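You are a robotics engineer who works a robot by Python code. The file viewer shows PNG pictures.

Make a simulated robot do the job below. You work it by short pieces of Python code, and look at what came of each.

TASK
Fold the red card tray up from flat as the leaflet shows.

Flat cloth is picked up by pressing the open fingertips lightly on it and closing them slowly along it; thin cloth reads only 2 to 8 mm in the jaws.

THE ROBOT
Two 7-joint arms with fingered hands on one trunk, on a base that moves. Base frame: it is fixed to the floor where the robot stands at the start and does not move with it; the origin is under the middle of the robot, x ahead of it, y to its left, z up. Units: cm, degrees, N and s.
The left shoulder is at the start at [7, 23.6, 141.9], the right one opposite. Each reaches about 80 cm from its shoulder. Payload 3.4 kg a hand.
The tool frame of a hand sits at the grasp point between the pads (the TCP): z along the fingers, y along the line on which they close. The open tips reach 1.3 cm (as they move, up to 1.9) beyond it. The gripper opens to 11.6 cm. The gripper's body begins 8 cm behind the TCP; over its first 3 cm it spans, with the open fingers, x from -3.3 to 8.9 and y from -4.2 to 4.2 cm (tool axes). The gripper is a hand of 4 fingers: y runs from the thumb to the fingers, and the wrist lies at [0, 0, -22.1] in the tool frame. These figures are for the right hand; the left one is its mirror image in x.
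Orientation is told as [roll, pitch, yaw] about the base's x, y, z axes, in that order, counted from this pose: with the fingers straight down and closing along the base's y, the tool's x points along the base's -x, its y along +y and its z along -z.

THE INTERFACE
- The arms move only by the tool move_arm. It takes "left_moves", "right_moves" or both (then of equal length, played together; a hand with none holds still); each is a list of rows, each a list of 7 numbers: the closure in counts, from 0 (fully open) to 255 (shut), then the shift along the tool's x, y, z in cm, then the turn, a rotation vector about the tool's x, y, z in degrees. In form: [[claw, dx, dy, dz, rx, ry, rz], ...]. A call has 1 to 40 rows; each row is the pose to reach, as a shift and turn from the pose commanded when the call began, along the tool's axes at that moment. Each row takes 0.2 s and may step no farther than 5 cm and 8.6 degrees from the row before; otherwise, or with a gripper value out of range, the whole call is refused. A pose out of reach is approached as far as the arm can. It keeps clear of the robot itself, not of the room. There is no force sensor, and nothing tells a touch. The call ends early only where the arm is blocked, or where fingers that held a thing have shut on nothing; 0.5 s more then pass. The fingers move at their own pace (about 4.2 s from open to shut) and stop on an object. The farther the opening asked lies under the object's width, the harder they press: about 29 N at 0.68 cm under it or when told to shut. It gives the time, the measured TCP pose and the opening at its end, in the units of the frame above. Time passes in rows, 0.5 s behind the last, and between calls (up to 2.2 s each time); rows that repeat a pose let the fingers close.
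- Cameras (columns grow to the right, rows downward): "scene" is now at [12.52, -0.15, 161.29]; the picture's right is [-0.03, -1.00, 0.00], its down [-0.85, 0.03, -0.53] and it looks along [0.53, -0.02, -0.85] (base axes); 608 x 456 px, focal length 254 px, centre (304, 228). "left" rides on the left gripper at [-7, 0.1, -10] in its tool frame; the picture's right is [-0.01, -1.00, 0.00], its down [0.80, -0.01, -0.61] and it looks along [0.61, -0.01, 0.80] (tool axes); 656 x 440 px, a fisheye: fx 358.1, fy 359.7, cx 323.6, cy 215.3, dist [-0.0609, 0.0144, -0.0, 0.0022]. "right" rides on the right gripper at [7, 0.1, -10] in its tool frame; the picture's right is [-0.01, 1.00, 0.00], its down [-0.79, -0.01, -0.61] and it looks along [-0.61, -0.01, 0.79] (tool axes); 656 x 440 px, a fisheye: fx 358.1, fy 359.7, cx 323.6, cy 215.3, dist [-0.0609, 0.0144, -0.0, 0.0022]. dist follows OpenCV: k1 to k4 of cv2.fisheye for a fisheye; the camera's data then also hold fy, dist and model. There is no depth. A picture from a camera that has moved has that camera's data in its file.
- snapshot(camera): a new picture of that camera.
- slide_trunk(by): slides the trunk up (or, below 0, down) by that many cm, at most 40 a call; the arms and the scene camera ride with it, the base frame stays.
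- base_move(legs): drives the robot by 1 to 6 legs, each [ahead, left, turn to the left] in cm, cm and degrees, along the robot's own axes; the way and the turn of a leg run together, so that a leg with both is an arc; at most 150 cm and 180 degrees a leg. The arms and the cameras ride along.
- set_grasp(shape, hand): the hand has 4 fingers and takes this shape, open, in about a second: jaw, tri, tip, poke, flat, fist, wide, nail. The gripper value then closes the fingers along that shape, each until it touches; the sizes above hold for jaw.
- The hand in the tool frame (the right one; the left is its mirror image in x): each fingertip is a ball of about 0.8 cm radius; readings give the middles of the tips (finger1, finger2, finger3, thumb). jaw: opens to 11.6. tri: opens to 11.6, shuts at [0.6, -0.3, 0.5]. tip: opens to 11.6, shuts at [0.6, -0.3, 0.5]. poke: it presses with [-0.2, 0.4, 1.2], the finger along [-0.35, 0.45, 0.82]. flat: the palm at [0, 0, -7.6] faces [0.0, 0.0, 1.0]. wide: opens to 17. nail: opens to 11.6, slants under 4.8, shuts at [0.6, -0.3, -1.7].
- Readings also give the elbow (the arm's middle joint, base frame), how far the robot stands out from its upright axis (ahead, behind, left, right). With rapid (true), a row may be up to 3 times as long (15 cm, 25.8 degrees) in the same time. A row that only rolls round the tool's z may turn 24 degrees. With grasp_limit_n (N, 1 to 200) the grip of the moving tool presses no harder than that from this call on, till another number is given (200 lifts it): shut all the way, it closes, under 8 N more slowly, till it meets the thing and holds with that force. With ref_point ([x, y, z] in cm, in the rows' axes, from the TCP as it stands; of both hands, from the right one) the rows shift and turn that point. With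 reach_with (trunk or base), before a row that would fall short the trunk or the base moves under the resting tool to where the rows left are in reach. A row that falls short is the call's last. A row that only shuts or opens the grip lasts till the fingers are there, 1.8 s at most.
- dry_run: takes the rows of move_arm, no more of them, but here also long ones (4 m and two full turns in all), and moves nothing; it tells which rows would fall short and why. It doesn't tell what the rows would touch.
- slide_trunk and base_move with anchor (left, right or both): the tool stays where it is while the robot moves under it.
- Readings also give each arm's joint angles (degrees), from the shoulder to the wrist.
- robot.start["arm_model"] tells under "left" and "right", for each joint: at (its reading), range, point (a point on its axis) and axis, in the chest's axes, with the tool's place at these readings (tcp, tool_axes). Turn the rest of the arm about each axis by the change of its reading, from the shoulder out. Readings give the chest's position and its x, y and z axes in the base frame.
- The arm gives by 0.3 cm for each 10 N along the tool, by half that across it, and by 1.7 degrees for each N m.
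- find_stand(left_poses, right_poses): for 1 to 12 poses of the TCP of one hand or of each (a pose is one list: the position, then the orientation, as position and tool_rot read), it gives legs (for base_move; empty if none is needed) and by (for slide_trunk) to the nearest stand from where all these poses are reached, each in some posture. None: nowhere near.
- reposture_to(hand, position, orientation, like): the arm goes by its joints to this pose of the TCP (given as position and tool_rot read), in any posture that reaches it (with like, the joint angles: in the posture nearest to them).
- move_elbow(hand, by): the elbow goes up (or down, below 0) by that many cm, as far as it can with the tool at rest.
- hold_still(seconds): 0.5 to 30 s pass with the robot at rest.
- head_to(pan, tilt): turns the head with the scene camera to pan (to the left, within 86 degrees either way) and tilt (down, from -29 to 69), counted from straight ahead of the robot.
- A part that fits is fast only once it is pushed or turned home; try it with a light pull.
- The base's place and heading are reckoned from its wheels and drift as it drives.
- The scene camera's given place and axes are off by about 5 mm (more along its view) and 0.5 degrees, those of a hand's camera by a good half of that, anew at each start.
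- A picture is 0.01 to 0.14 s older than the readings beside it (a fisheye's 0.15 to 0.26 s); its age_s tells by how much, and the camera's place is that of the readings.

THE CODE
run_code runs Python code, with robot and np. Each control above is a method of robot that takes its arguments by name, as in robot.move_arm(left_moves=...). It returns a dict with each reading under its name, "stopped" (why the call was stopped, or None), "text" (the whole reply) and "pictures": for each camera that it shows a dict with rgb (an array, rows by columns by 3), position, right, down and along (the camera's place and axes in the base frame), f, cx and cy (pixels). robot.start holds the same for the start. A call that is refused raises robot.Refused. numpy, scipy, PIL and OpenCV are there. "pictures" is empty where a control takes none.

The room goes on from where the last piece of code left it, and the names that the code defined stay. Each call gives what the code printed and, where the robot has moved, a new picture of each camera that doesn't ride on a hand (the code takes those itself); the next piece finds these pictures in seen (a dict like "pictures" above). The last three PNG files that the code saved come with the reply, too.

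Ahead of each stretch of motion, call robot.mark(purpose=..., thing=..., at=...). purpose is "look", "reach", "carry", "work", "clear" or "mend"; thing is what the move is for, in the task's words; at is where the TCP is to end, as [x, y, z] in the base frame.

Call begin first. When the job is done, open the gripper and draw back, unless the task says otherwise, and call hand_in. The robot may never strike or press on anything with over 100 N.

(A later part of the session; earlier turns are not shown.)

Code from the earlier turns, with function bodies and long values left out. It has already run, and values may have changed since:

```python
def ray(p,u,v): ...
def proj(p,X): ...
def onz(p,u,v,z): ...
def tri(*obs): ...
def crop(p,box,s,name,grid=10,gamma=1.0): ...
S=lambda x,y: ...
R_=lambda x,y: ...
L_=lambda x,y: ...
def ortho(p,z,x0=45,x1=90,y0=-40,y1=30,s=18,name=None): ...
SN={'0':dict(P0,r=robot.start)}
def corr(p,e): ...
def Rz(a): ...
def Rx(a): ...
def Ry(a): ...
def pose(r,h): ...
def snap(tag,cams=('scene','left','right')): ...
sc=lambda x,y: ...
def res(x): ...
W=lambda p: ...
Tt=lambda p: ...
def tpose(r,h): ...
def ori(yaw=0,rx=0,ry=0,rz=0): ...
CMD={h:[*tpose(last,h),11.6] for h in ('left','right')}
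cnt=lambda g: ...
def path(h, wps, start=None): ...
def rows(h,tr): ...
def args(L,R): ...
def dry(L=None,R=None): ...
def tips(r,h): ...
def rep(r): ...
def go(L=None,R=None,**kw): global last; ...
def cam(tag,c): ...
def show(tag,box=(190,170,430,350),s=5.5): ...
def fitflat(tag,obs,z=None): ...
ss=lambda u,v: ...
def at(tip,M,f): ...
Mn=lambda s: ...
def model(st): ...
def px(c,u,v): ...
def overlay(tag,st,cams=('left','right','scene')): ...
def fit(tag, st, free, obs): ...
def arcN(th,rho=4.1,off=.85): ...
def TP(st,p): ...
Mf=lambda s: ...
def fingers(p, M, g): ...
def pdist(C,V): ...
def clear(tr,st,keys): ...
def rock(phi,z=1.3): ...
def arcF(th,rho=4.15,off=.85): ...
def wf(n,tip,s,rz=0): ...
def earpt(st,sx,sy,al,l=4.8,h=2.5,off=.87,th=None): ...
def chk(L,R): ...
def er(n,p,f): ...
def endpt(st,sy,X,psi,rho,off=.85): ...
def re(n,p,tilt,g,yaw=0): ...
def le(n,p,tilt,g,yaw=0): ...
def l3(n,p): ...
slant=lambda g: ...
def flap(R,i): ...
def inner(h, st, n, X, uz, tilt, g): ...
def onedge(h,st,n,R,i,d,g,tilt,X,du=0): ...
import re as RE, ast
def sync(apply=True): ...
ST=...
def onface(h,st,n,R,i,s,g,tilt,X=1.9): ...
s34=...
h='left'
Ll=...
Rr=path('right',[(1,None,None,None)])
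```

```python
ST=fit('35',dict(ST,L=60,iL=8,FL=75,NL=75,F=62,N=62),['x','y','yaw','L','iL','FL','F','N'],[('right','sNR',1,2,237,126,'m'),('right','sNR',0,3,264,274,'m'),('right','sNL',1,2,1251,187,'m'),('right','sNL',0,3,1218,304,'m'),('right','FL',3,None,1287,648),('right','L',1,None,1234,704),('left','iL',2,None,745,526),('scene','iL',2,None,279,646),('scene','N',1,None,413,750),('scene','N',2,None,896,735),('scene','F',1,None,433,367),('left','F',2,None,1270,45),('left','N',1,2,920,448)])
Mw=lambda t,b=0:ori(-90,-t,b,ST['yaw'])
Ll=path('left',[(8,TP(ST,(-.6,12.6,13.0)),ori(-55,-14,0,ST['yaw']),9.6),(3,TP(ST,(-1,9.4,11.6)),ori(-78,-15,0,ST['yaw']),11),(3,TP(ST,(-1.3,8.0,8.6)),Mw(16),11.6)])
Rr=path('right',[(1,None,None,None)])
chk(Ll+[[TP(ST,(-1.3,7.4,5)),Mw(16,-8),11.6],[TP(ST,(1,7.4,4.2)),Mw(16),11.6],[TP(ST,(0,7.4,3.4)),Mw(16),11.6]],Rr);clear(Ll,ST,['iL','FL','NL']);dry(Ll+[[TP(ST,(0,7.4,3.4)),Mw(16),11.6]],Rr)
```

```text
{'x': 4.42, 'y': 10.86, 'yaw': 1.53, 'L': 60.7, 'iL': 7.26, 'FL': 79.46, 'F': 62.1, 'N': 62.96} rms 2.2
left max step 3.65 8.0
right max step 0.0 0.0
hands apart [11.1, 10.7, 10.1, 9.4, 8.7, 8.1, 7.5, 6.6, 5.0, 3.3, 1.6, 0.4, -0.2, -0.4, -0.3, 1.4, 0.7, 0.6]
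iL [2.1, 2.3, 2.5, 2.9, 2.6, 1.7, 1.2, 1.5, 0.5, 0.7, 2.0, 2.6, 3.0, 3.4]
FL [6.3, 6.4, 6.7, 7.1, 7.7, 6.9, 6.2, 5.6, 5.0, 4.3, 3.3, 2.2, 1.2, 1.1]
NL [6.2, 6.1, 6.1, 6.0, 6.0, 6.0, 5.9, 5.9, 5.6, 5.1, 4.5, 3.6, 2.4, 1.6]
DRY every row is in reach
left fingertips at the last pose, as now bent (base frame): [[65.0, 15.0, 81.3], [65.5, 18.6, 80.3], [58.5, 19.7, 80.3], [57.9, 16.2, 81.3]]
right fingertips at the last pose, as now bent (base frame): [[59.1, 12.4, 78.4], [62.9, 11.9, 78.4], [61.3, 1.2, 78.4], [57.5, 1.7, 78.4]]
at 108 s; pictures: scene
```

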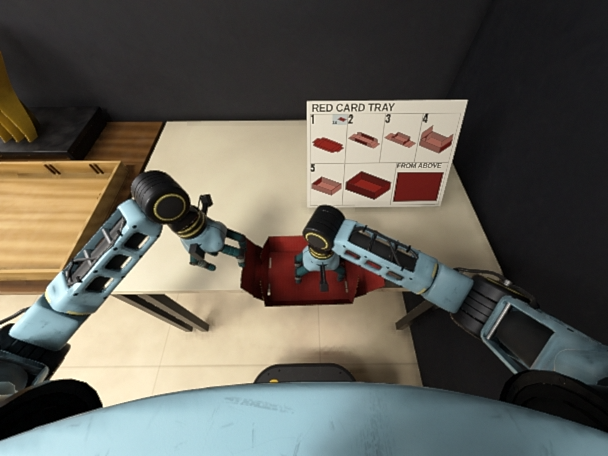

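```python
Ll=path('left',[(8,TP(ST,(-.6,12.6,13.6)),ori(-55,-16,0,ST['yaw']),9.6),(3,TP(ST,(-1,9.8,12.2)),ori(-78,-19,0,ST['yaw']),11),(3,TP(ST,(-1.3,8.3,9.0)),Mw(20),11.6)])
chk(Ll,Rr);clear(Ll,ST,['iL','FL','NL'])
robot.mark(purpose='reach',thing='long walls of the red card tray',at=W(TP(ST,(0,7.3,4))).tolist())
go(Ll,Rr)
last=robot.set_grasp(shape='wide',hand='left');rep(last);show('36')
```

```text
left max step 1.52 7.73
right max step 0.0 0.0
hands apart [11.1, 10.7, 10.1, 9.4, 8.7, 8.0, 7.4, 6.9, 5.5, 4.1, 2.7, 1.6, 0.9, 0.5, 0.5]
iL [2.2, 2.4, 2.7, 3.2, 2.7, 2.0, 1.7, 1.8, 0.9, 0.8, 1.9, 2.5, 2.9, 3.3]
FL [6.4, 6.5, 6.9, 7.4, 7.9, 7.2, 6.6, 6.1, 5.6, 4.8, 3.8, 2.6, 1.4, 1.2]
NL [6.2, 6.2, 6.3, 6.3, 6.4, 6.5, 6.5, 6.5, 6.2, 5.7, 4.9, 3.9, 2.6, 1.8]
t 111.1 stopped None trunk [-73.5, 20.5]
left pos [ 2.83 19.21  9.15] err [-0.07  0.09  0.15] rot err [-0.11  0.47 -0.  ] gap 11.45 elbow [-15.74  50.55  25.04] 
  J [25.4, 37.8, -48.5, 118.3, 55.8, -86.0, 58.5] 
  tips [[9.44, 17.54, 9.44], [9.32, 21.09, 8.06], [-3.82, 20.72, 8.2], [-3.76, 17.21, 9.47]] 
  tool [[-1.85, 6.56, 0.31], [1.96, 6.55, 0.39], [1.93, -6.6, 0.37], [-1.8, -6.64, 0.38]]
right pos [4.55 7.66 1.68] err [0.03 0.05 0.58] rot err [ 0.1 -0.1  0. ] gap 9.61 elbow [-11.15 -18.59  22.98] 
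  J [32.8, 19.6, -63.3, 97.1, 37.7, -94.9, -29.9] 
  tips [[2.54, 13.05, 1.14], [6.29, 13.09, 1.28], [6.7, 2.27, 1.14], [2.84, 2.1, 1.24]] 
  tool [[1.83, 5.45, 0.55], [-1.92, 5.37, 0.41], [-1.97, -5.46, 0.54], [1.9, -5.5, 0.43]]
t 112.0 stopped None trunk [-73.5, 20.5]
left pos [ 2.82 19.22  9.14] err [-0.08  0.1   0.14] rot err [-0.11  0.47 -0.  ] gap 16.73 elbow [-15.74  50.55  25.04] 
  J [25.4, 37.8, -48.5, 118.3, 55.8, -86.0, 58.5] 
  tips [[12.17, 18.11, 10.96], [12.02, 21.63, 9.51], [-6.54, 21.3, 9.78], [-6.43, 17.65, 10.94]] 
  tool [[-1.92, 9.3, -1.31], [1.88, 9.26, -1.16], [1.99, -9.3, -1.33], [-1.83, -9.3, -1.16]]
right pos [4.55 7.66 1.68] err [0.03 0.05 0.58] rot err [ 0.1 -0.1  0. ] gap 9.61 elbow [-11.15 -18.59  22.98] 
  J [32.8, 19.6, -63.3, 97.1, 37.7, -94.9, -29.9] 
  tips [[2.54, 13.05, 1.14], [6.29, 13.09, 1.28], [6.7, 2.27, 1.14], [2.84, 2.1, 1.24]] 
  tool [[1.83, 5.45, 0.55], [-1.92, 5.37, 0.41], [-1.97, -5.46, 0.54], [1.9, -5.5, 0.43]]
at 112 s; pictures: scene, left.png, right.png, scene.png
```

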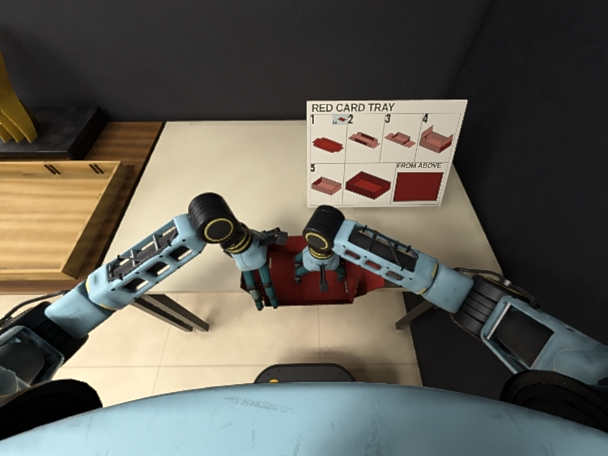

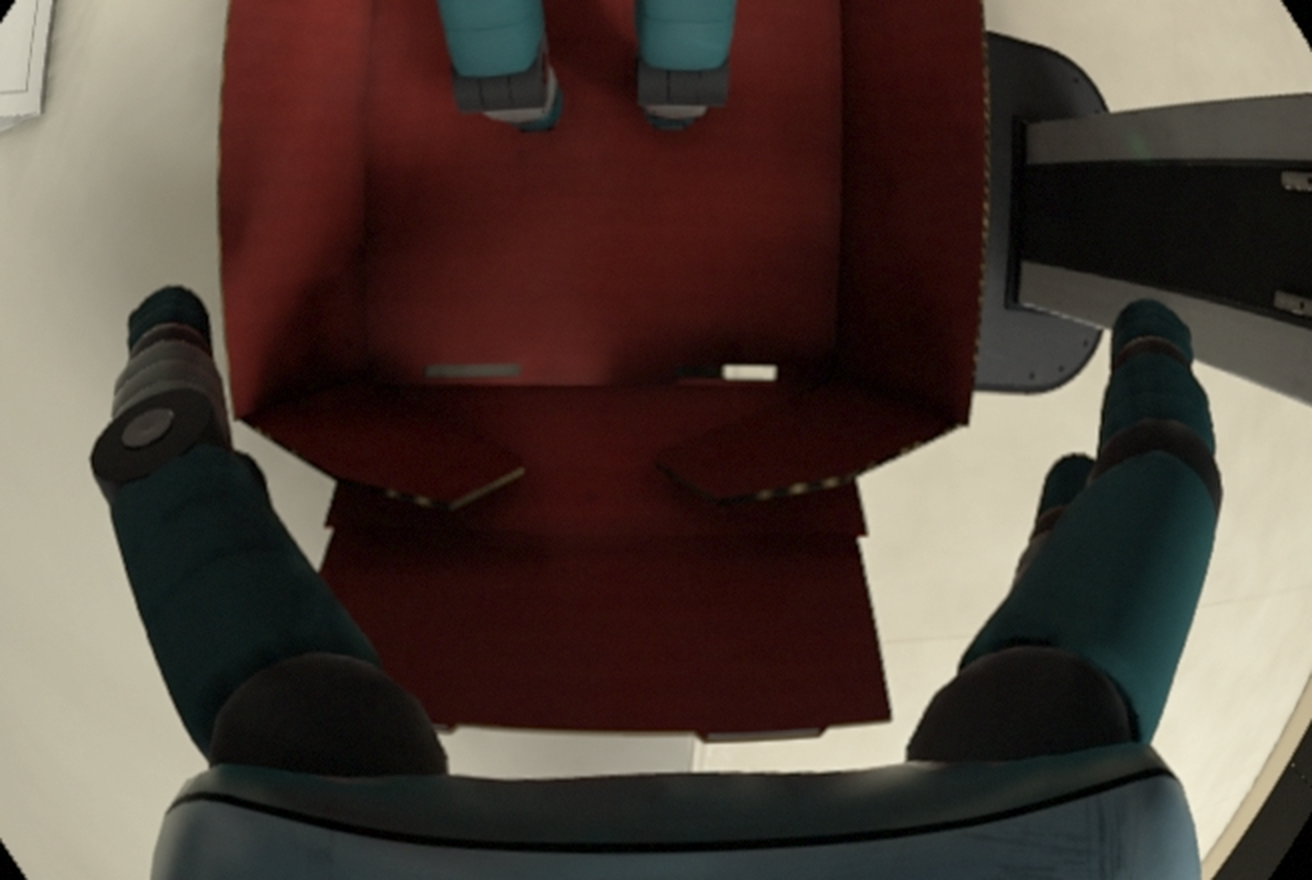

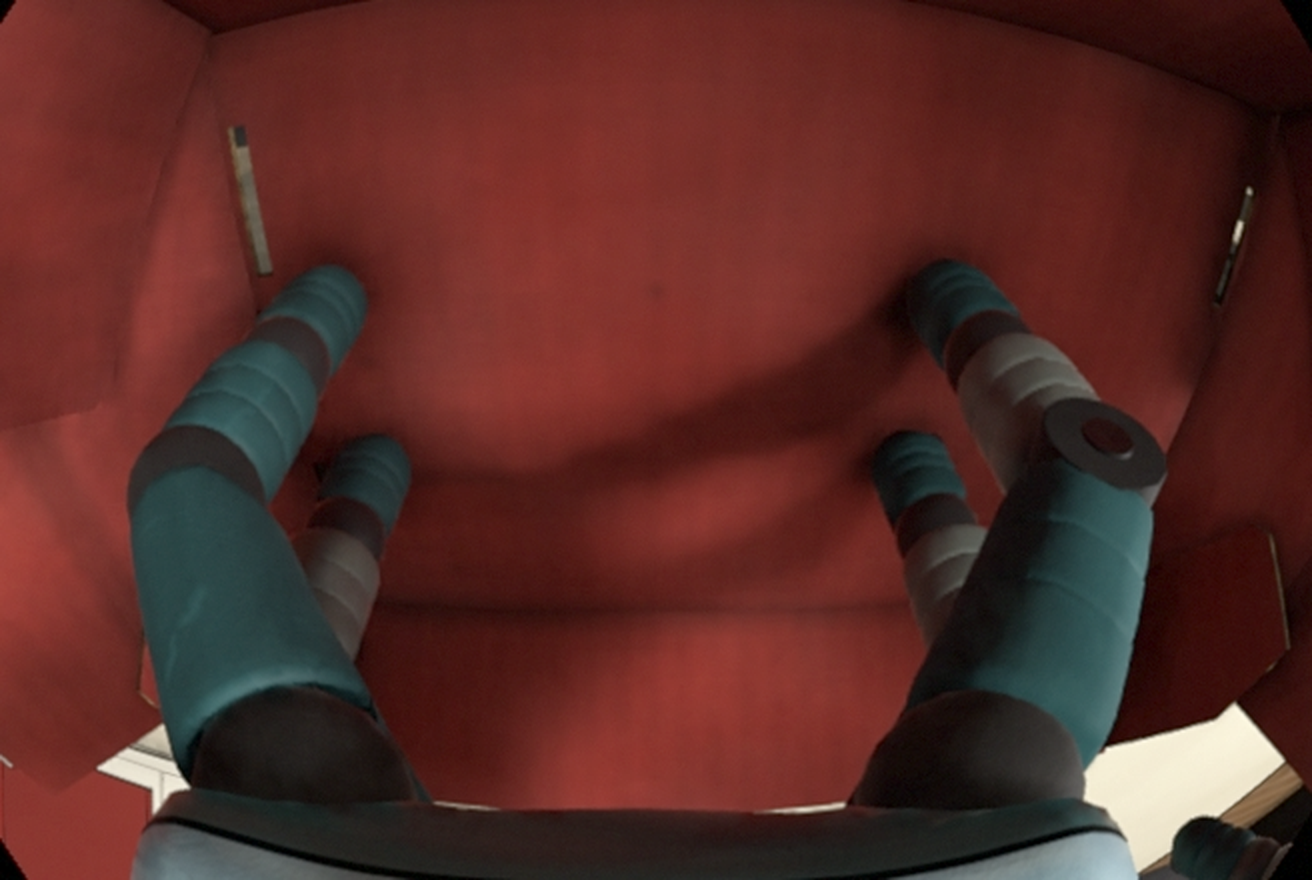

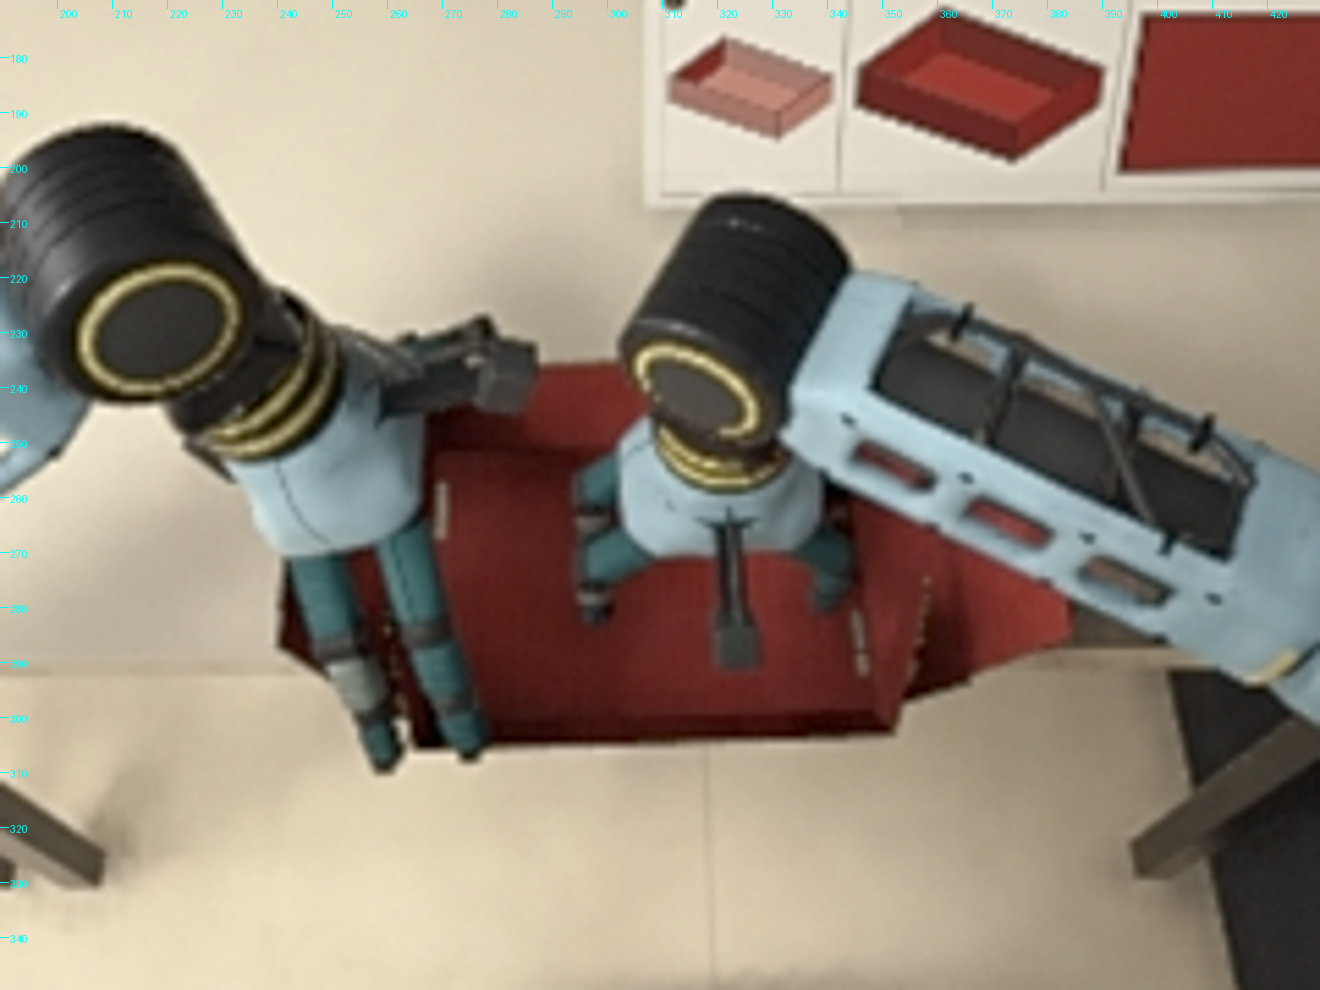

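```python
SL=fit('36',ST,['x','y','yaw','F','N','FL','NL'],[('left','sFL',1,2,426,372,'m'),('left','sFL',0,3,521,371,'m'),('left','sNL',1,2,777,373,'m'),('left','F',1,None,236,419),('left','N',1,None,968,425),('left','F',1,2,221,100),('left','N',1,2,988,100),('left','FL',3,None,451,506),('left','NL',3,None,718,500)])
CMD['left'][2]=11.6
w3=(1.9,-9.3,-1.25);w2=(1.9,9.3,-1.25)
def lw(n,p,f,t,b): M=Mw(t,b); return (n,at(TP(SL,p),M,f),M,None)
Ll=path('left',[lw(3,(-11.2,9.6,6.4),w3,18,-4),lw(2,(-11.0,9.2,4.8),w3,16,-6),lw(4,(-8.45,9.2,5.3),w3,16,-4)])
Rr=path('right',[(1,None,None,None)])
chk(Ll,Rr)
robot.mark(purpose='work',thing='long walls of the red card tray',at=W(TP(SL,(0,7.0,4.3))).tolist())
go(Ll,Rr);show('37')
```

```text
{'x': 4.68, 'y': 10.65, 'yaw': 1.13, 'F': 61.77, 'N': 61.81, 'FL': 76.59, 'NL': 78.79} rms 0.37
left max step 1.16 1.49
right max step 0.0 0.0
hands apart [0.5, 0.4, 0.5, 0.7, 1.0, 0.8, 0.6, 0.4, 0.3, 0.4]
t 114.3 stopped None trunk [-73.5, 20.5]
left pos [ 5.29 17.66  5.21] err [-0.14 -0.1  -0.06] rot err [-0.14  0.35  0.12] gap 16.72 elbow [-14.56  47.93  24.01] 
  J [27.0, 31.8, -53.8, 110.0, 46.2, -83.4, 57.3] 
  tips [[14.39, 16.43, 7.5], [14.39, 20.13, 6.41], [-4.24, 19.59, 5.48], [-4.03, 16.11, 6.4]] 
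  tool [[-1.91, 9.19, -1.22], [1.95, 9.23, -1.2], [1.88, -9.43, -1.45], [-1.72, -9.27, -1.36]]
right pos [4.55 7.66 1.68] err [0.03 0.05 0.58] rot err [ 0.2  -0.09  0.  ] gap 9.61 elbow [-11.3  -18.57  23.41] 
  J [32.8, 19.6, -63.3, 97.1, 37.7, -94.9, -29.9] 
  tips [[2.54, 13.05, 1.15], [6.29, 13.09, 1.29], [6.7, 2.27, 1.13], [2.84, 2.1, 1.23]] 
  tool [[1.83, 5.45, 0.55], [-1.92, 5.37, 0.41], [-1.97, -5.46, 0.54], [1.9, -5.5, 0.43]]
at 114 s; pictures: scene, left.png, right.png, scene.png
```

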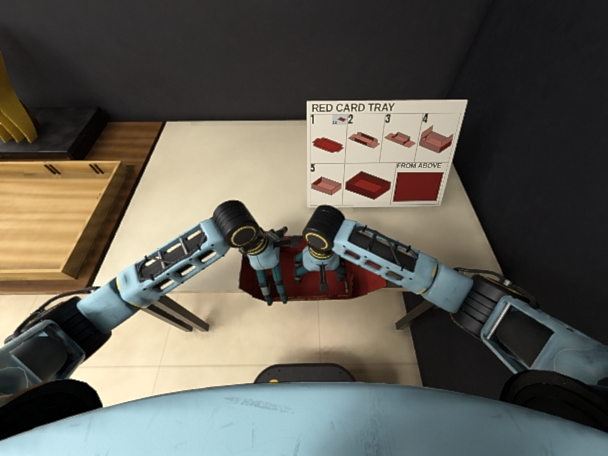

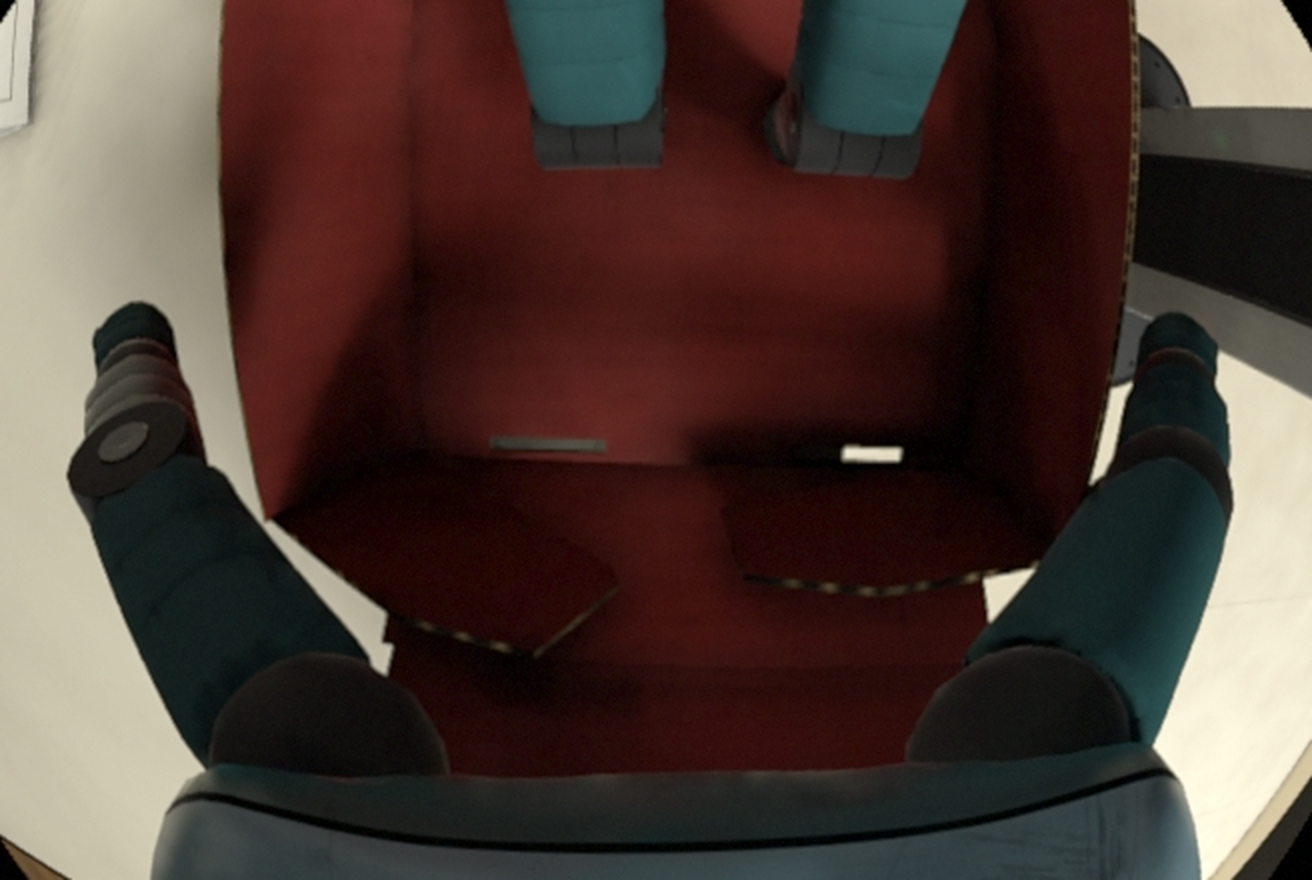

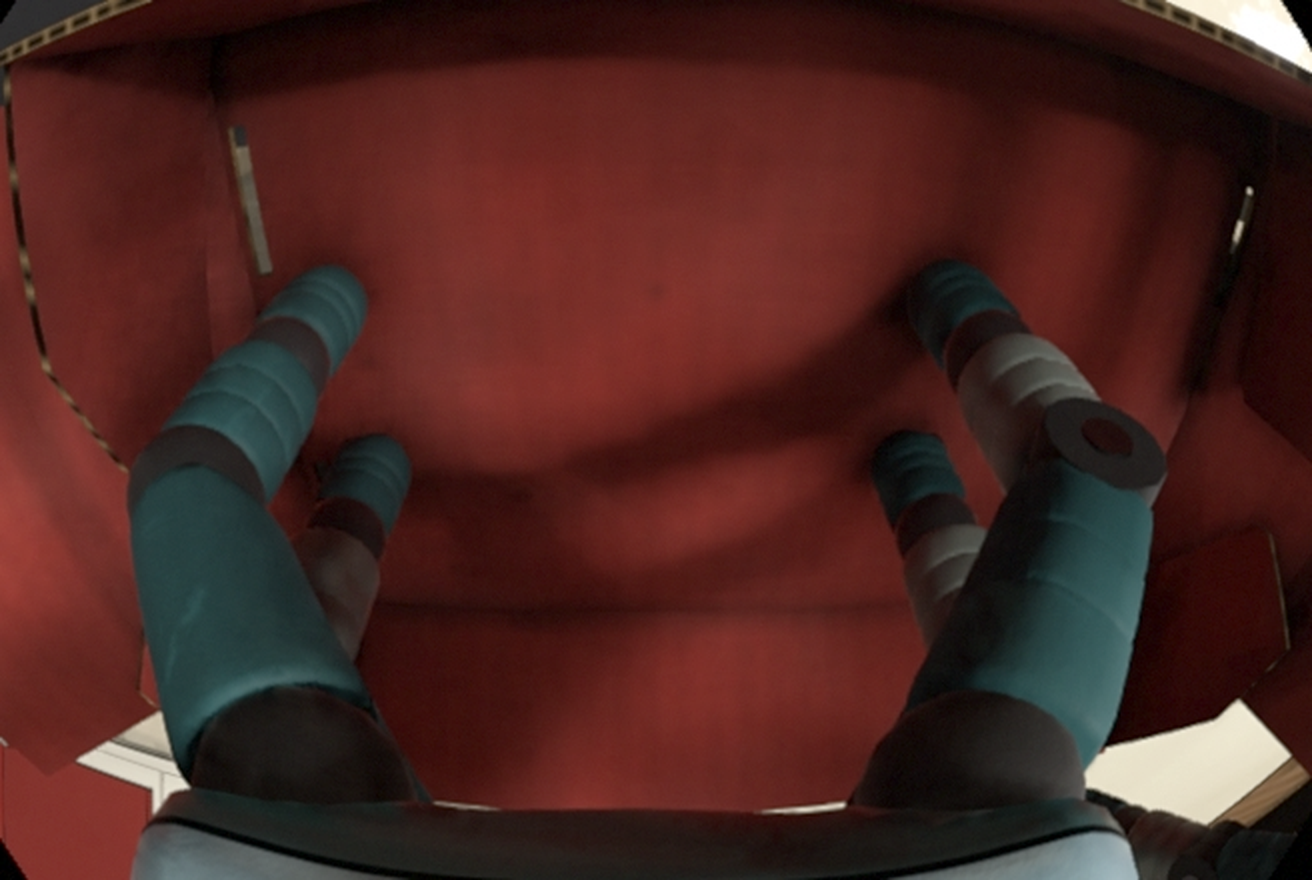

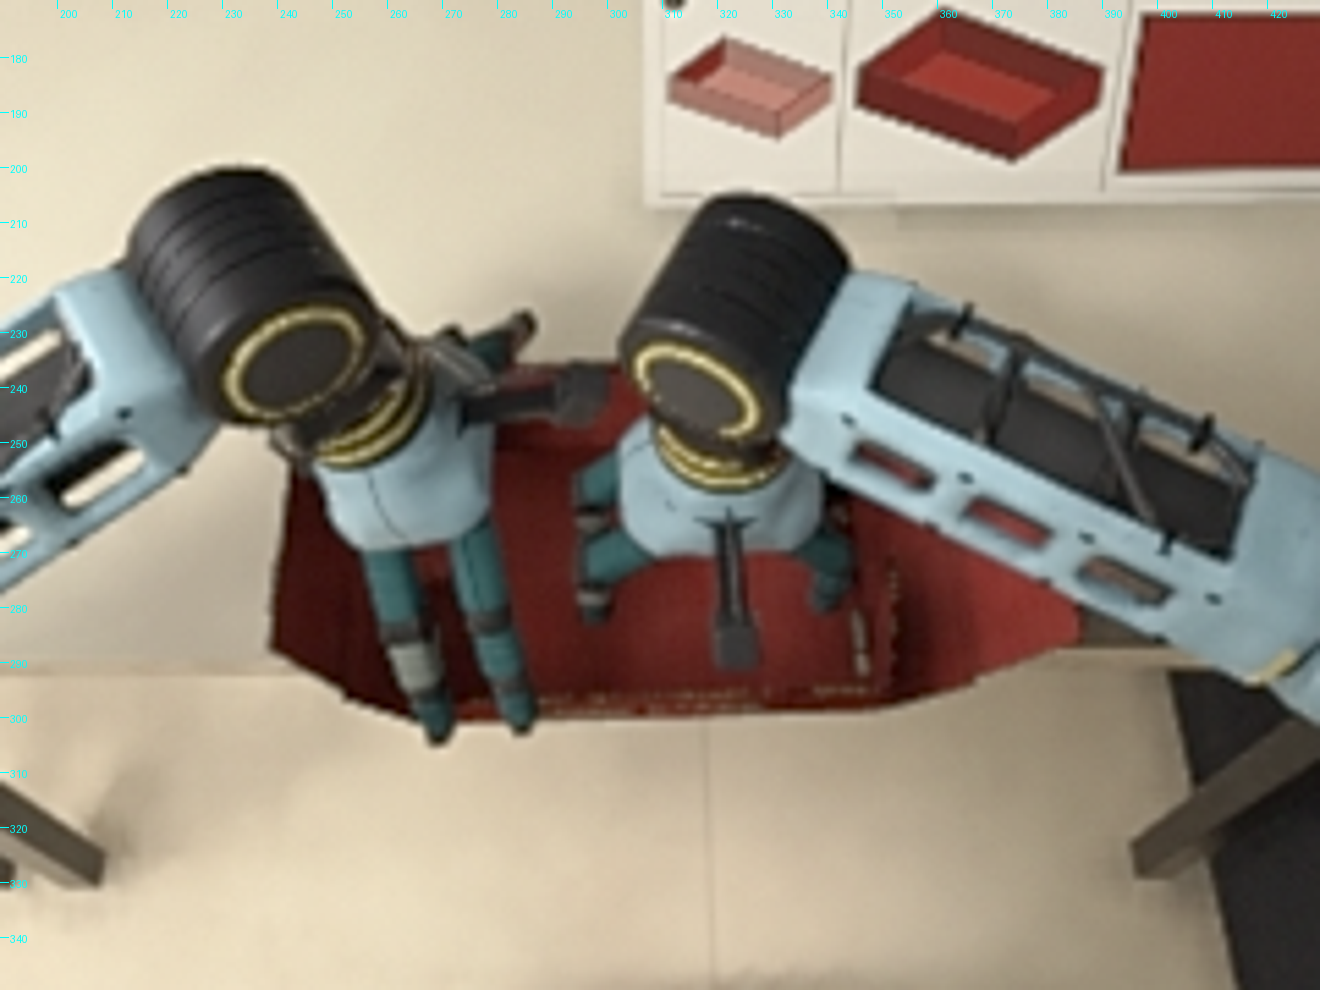

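```python
S7=fit('37',dict(SL,N=84),['x','y','yaw','F','N'],[('left','sFL',1,2,490,443,'m'),('left','sFL',0,3,607,446,'m'),('left','sNL',1,2,904,455,'m'),('left','F',1,None,267,518),('left','F',1,2,220,100),('left','N',1,2,1135,100)])
print(model(S7)['F'][1])
Ll=path('left',[lw(2,(10.65,9.2,6.1),w2,16,-2.4),lw(2,(10.65,9.2,4.9),w2,16,1.2),lw(4,(9.4,9.2,4.85),w2,16,0)])
chk(Ll,Rr)
go(Ll,Rr);show('38')
```

```text
{'x': 4.75, 'y': 10.82, 'yaw': 1.42, 'F': 60.63, 'N': 81.58} rms 0.63
[14.17 21.41  4.74]
left max step 0.43 1.8
right max step 0.0 0.0
hands apart [0.4, 0.3, 0.3, 0.3, 0.3, 0.2, 0.1, 0.0, 0.0]
t 116.5 stopped None trunk [-73.5, 20.5]
left pos [ 4.58 17.61  4.36] err [-0.08 -0.01  0.19] rot err [-0.3  -0.01 -0.03] gap 16.81 elbow [-14.55  47.59  23.74] 
  J [26.8, 30.8, -53.6, 107.2, 48.8, -84.1, 56.2] 
  tips [[13.8, 16.36, 6.07], [14.11, 20.12, 5.31], [-4.91, 19.57, 5.23], [-4.66, 16.1, 6.15]] 
  tool [[-1.91, 9.19, -1.22], [1.9, 9.6, -1.54], [1.88, -9.43, -1.45], [-1.72, -9.27, -1.36]]
right pos [4.55 7.66 1.68] err [0.03 0.05 0.58] rot err [ 0.1 -0.1  0. ] gap 9.61 elbow [-11.3  -18.57  23.41] 
  J [32.8, 19.6, -63.3, 97.0, 37.7, -94.9, -29.9] 
  tips [[2.54, 13.05, 1.14], [6.29, 13.09, 1.28], [6.7, 2.27, 1.14], [2.84, 2.1, 1.24]] 
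  tool [[1.83, 5.45, 0.55], [-1.92, 5.37, 0.41], [-1.97, -5.46, 0.54], [1.9, -5.5, 0.43]]
at 116 s; pictures: scene, left.png, right.png, scene.png
```

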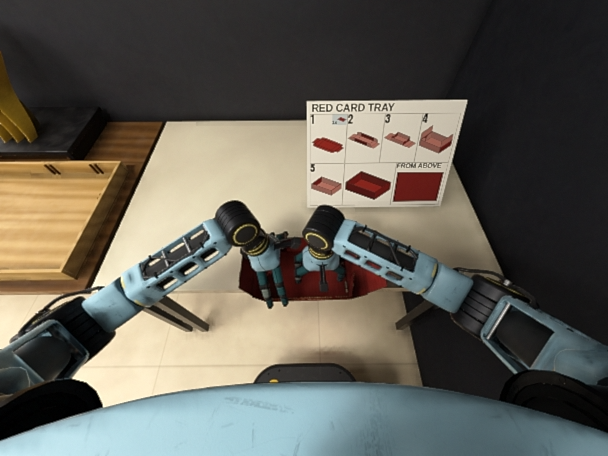

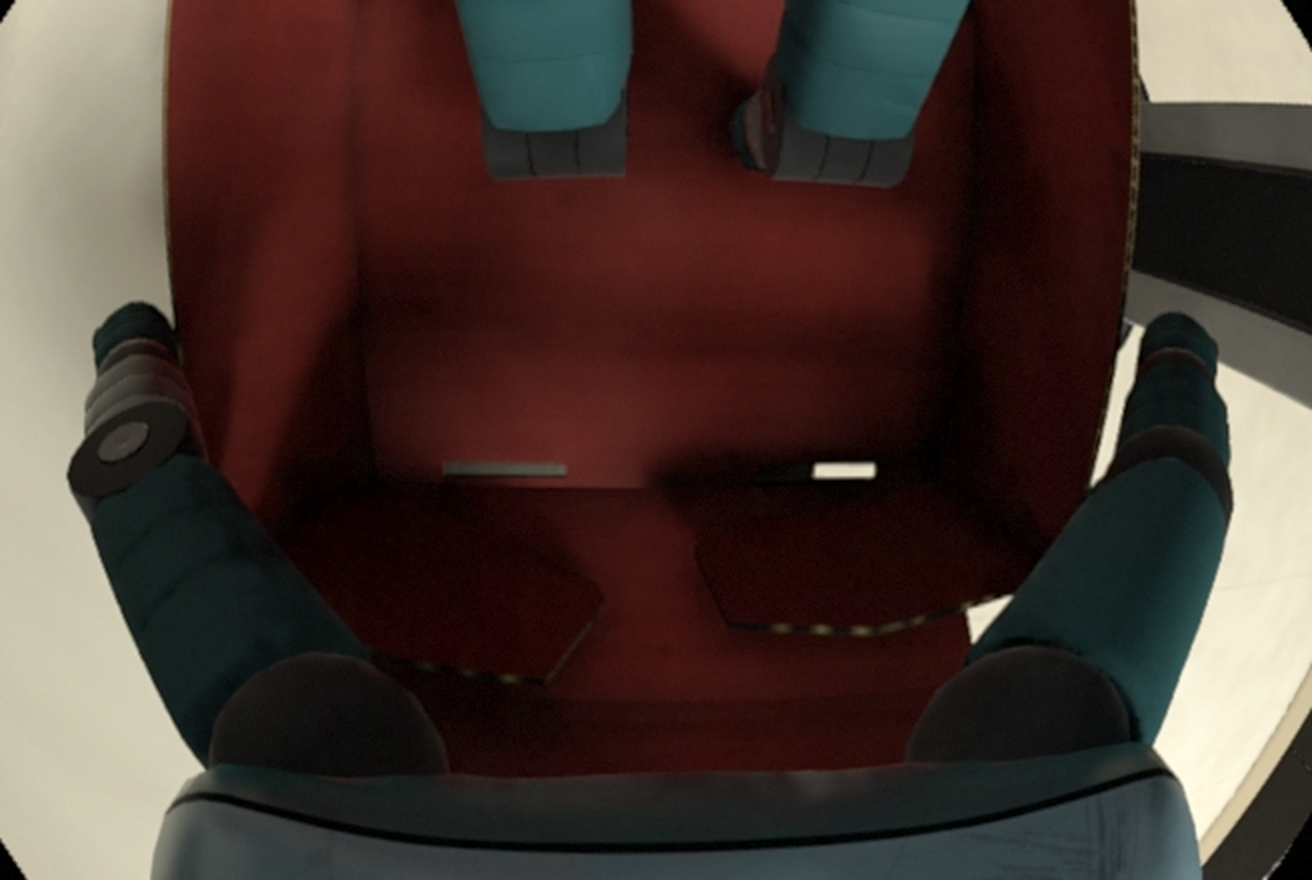

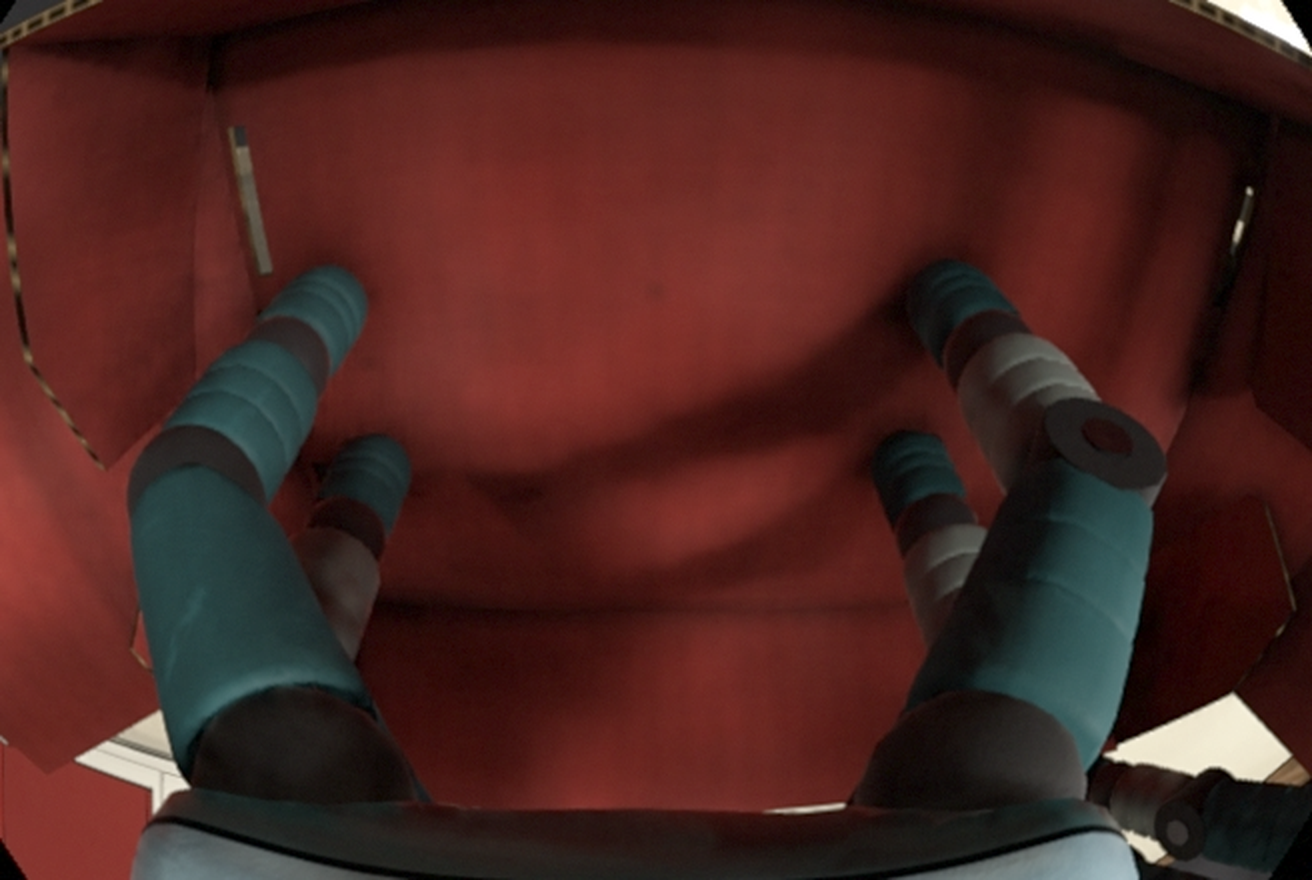

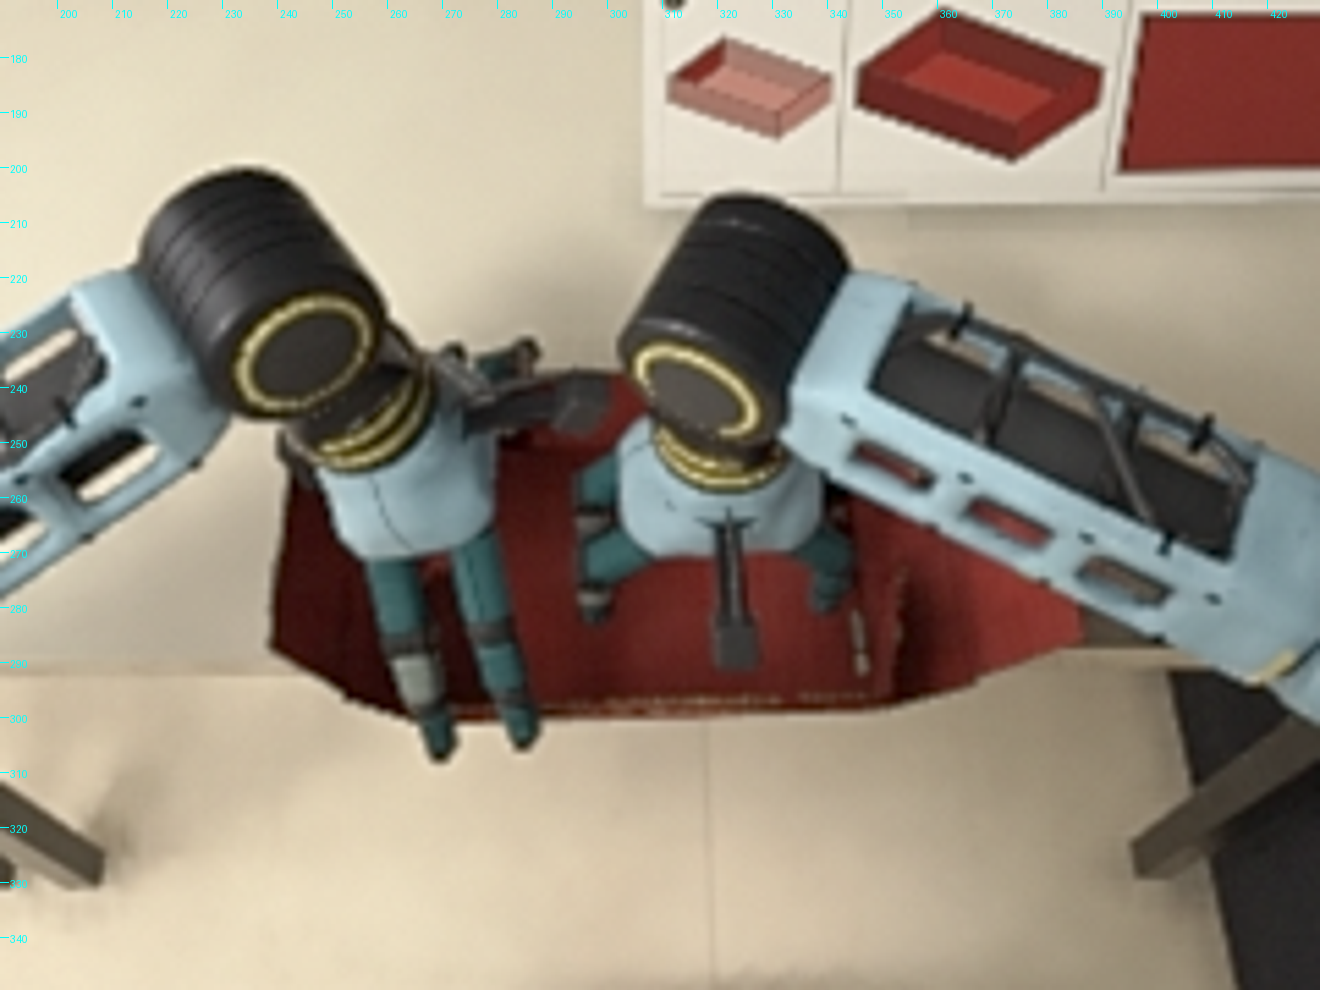

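```python
print(CMD); print(ST); print(SL)
show('39')
```

```text
{'left': [array([ 4.66, 17.62,  4.17]), array([[-0.03,  1.  ,  0.01],
       [ 0.96,  0.03, -0.28],
       [-0.28,  0.  , -0.96]]), np.float64(11.6)], 'right': [array([4.52, 7.61, 1.1 ]), array([[-1.  , -0.03,  0.  ],
       [-0.03,  1.  ,  0.  ],
       [-0.  ,  0.  , -1.  ]]), np.float64(9.6)]}
{'x': 4.42, 'y': 10.86, 'z': 0.33, 'yaw': 1.53, 'tilt': 0, 'roll': 0, 'N': 62.96, 'F': 62.1, 'NL': 75, 'NR': 72.73, 'FL': 79.46, 'FR': 68.88, 'L': 60.7, 'R': 47.88, 'iL': 7.26, 'iR': 2.37}
{'x': 4.68, 'y': 10.65, 'z': 0.33, 'yaw': 1.13, 'tilt': 0, 'roll': 0, 'N': 61.81, 'F': 61.77, 'NL': 78.79, 'NR': 72.73, 'FL': 76.59, 'FR': 68.88, 'L': 60.7, 'R': 47.88, 'iL': 7.26, 'iR': 2.37}
at 116 s; pictures: left.png, right.png, scene.png
```

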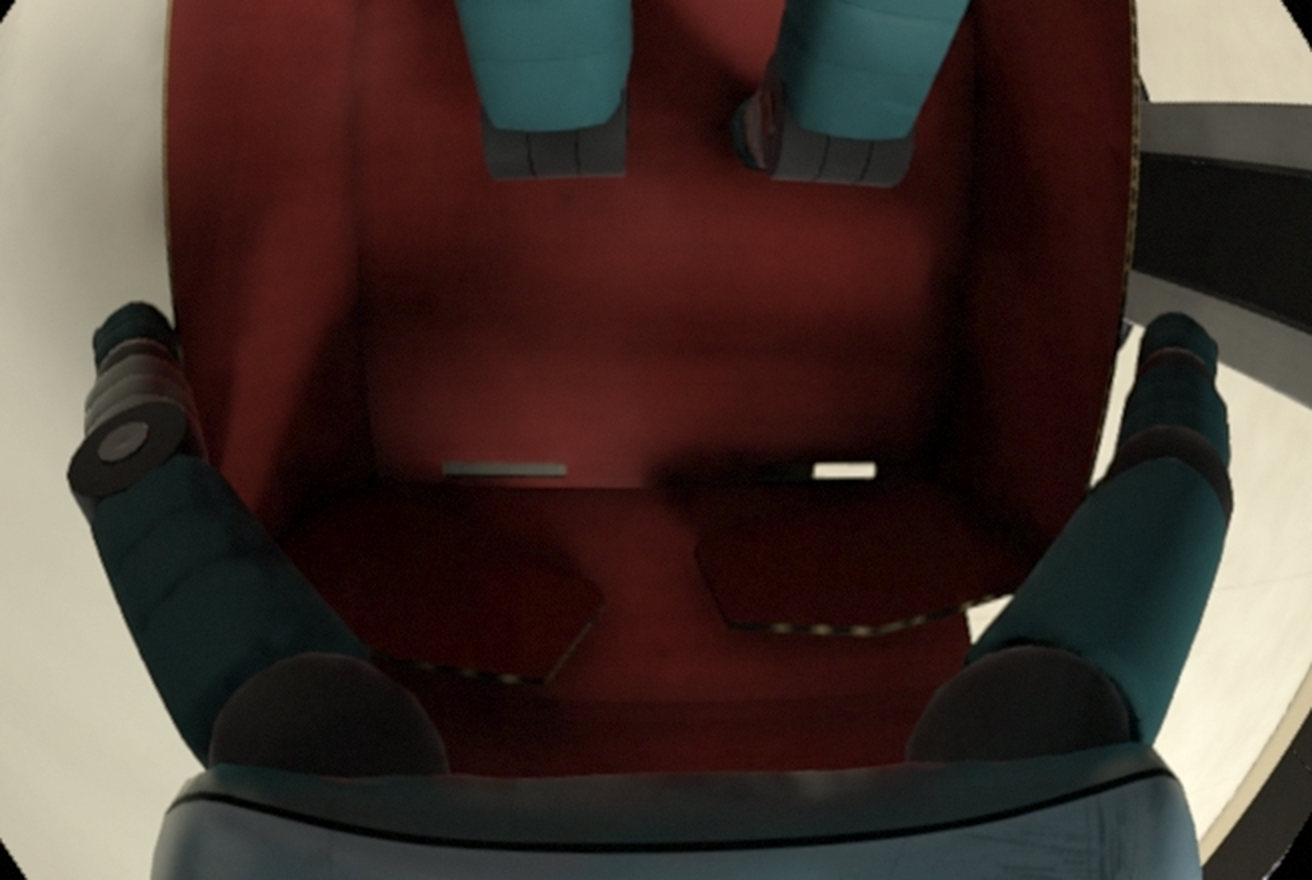

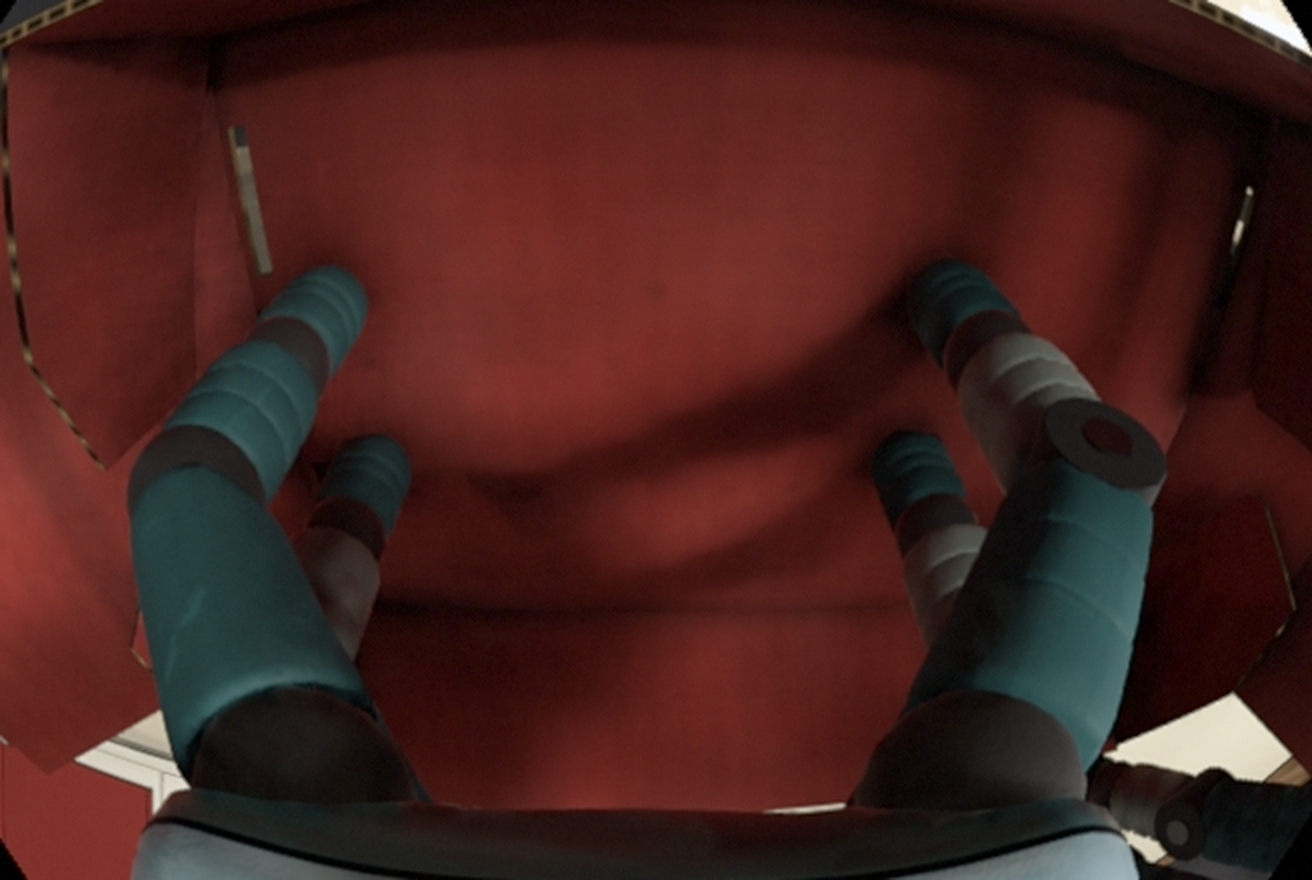

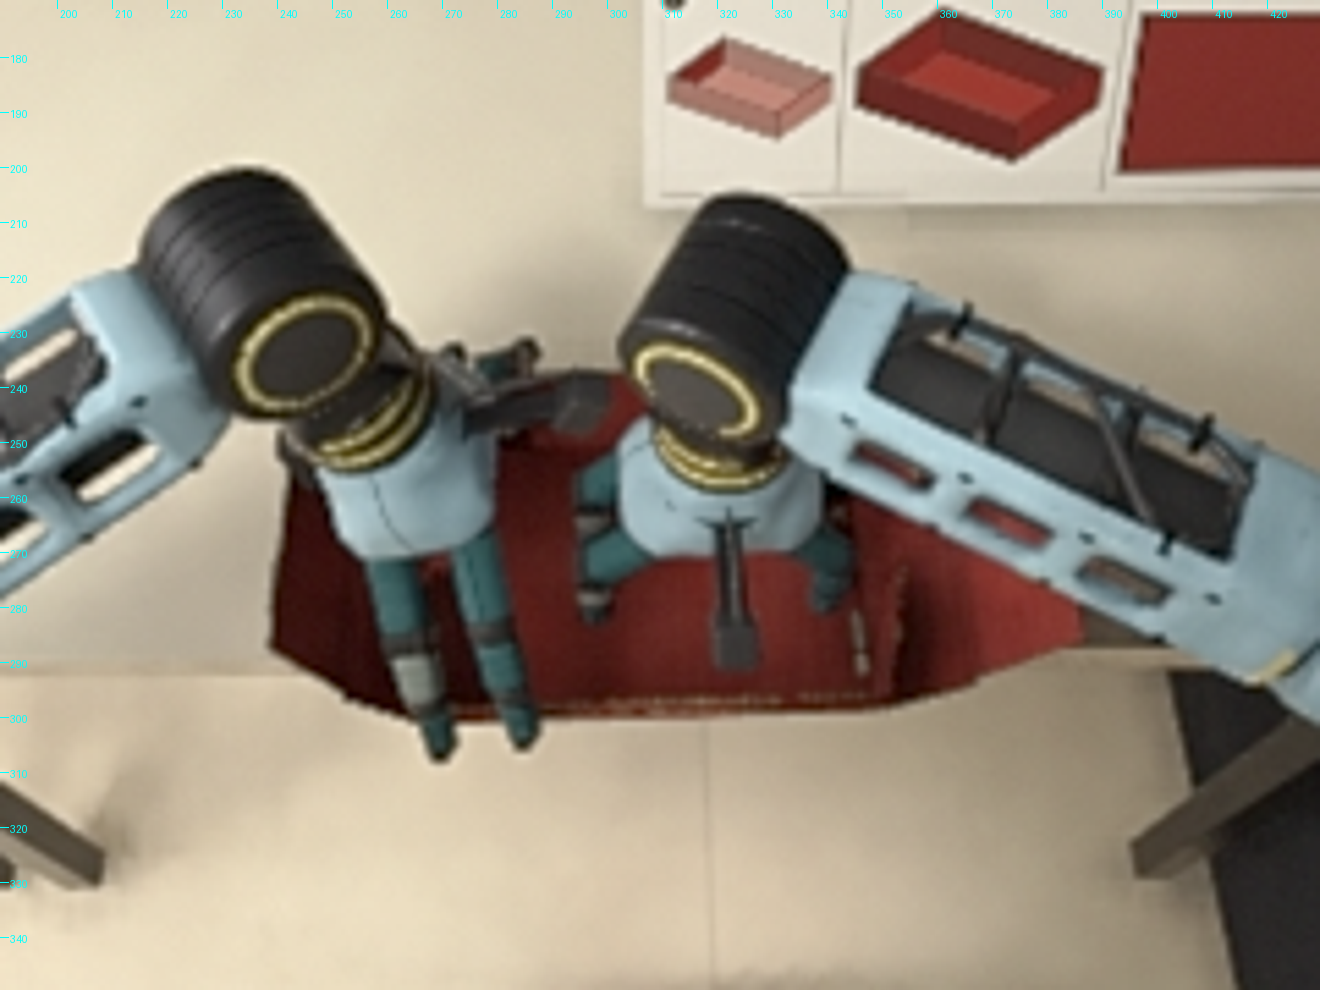

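```python
rep(last)
for c in (0,10,20,30,40,50):
    r=robot.dry_run(left_moves=[[c,0,0,0,0,0,0]])
    F=Tt(np.array(ast.literal_eval(RE.search(r'left fingertips at the last pose.*?: (\[\[.*?\]\])',r['text']).group(1))))
    print(c,np.round((F-CMD['left'][0])@CMD['left'][1],2).tolist())
print(r['text'])
```

```text
t 116.5 stopped None trunk [-73.5, 20.5]
left pos [ 4.58 17.61  4.36] err [-0.08 -0.01  0.19] rot err [-0.3  -0.01 -0.03] gap 16.81 elbow [-14.55  47.59  23.74] 
  J [26.8, 30.8, -53.6, 107.2, 48.8, -84.1, 56.2] 
  tips [[13.8, 16.36, 6.07], [14.11, 20.12, 5.31], [-4.91, 19.57, 5.23], [-4.66, 16.1, 6.15]] 
  tool [[-1.91, 9.19, -1.22], [1.9, 9.6, -1.54], [1.88, -9.43, -1.45], [-1.72, -9.27, -1.36]]
right pos [4.55 7.66 1.68] err [0.03 0.05 0.58] rot err [ 0.1 -0.1  0. ] gap 9.61 elbow [-11.3  -18.57  23.41] 
  J [32.8, 19.6, -63.3, 97.0, 37.7, -94.9, -29.9] 
  tips [[2.54, 13.05, 1.14], [6.29, 13.09, 1.28], [6.7, 2.27, 1.14], [2.84, 2.1, 1.24]] 
  tool [[1.83, 5.45, 0.55], [-1.92, 5.37, 0.41], [-1.97, -5.46, 0.54], [1.9, -5.5, 0.43]]
0 [[-1.93, 9.12, -1.16], [1.93, 9.54, -1.54], [1.83, -9.46, -1.41], [-1.82, -9.42, -1.3]]
10 [[-1.93, 9.12, -1.16], [1.93, 9.54, -1.54], [1.83, -9.46, -1.41], [-1.82, -9.42, -1.3]]
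20 [[-1.93, 9.12, -1.16], [1.93, 9.54, -1.54], [1.83, -9.46, -1.41], [-1.82, -9.42, -1.3]]
30 [[-1.93, 9.12, -1.16], [1.93, 9.54, -1.54], [1.83, -9.46, -1.41], [-1.82, -9.42, -1.3]]
40 [[-1.93, 9.12, -1.16], [1.93, 9.54, -1.54], [1.83, -9.46, -1.41], [-1.82, -9.42, -1.3]]
50 [[-1.93, 9.12, -1.16], [1.93, 9.54, -1.54], [1.83, -9.46, -1.41], [-1.82, -9.42, -1.3]]
every row is in reach
left fingertips at the last pose, as now bent (base frame): [[70.9, 13.8, 83.6], [71.9, 17.5, 82.9], [53.1, 20.3, 82.8], [52.6, 16.8, 83.7]]
at 116 s; pictures: scene
```

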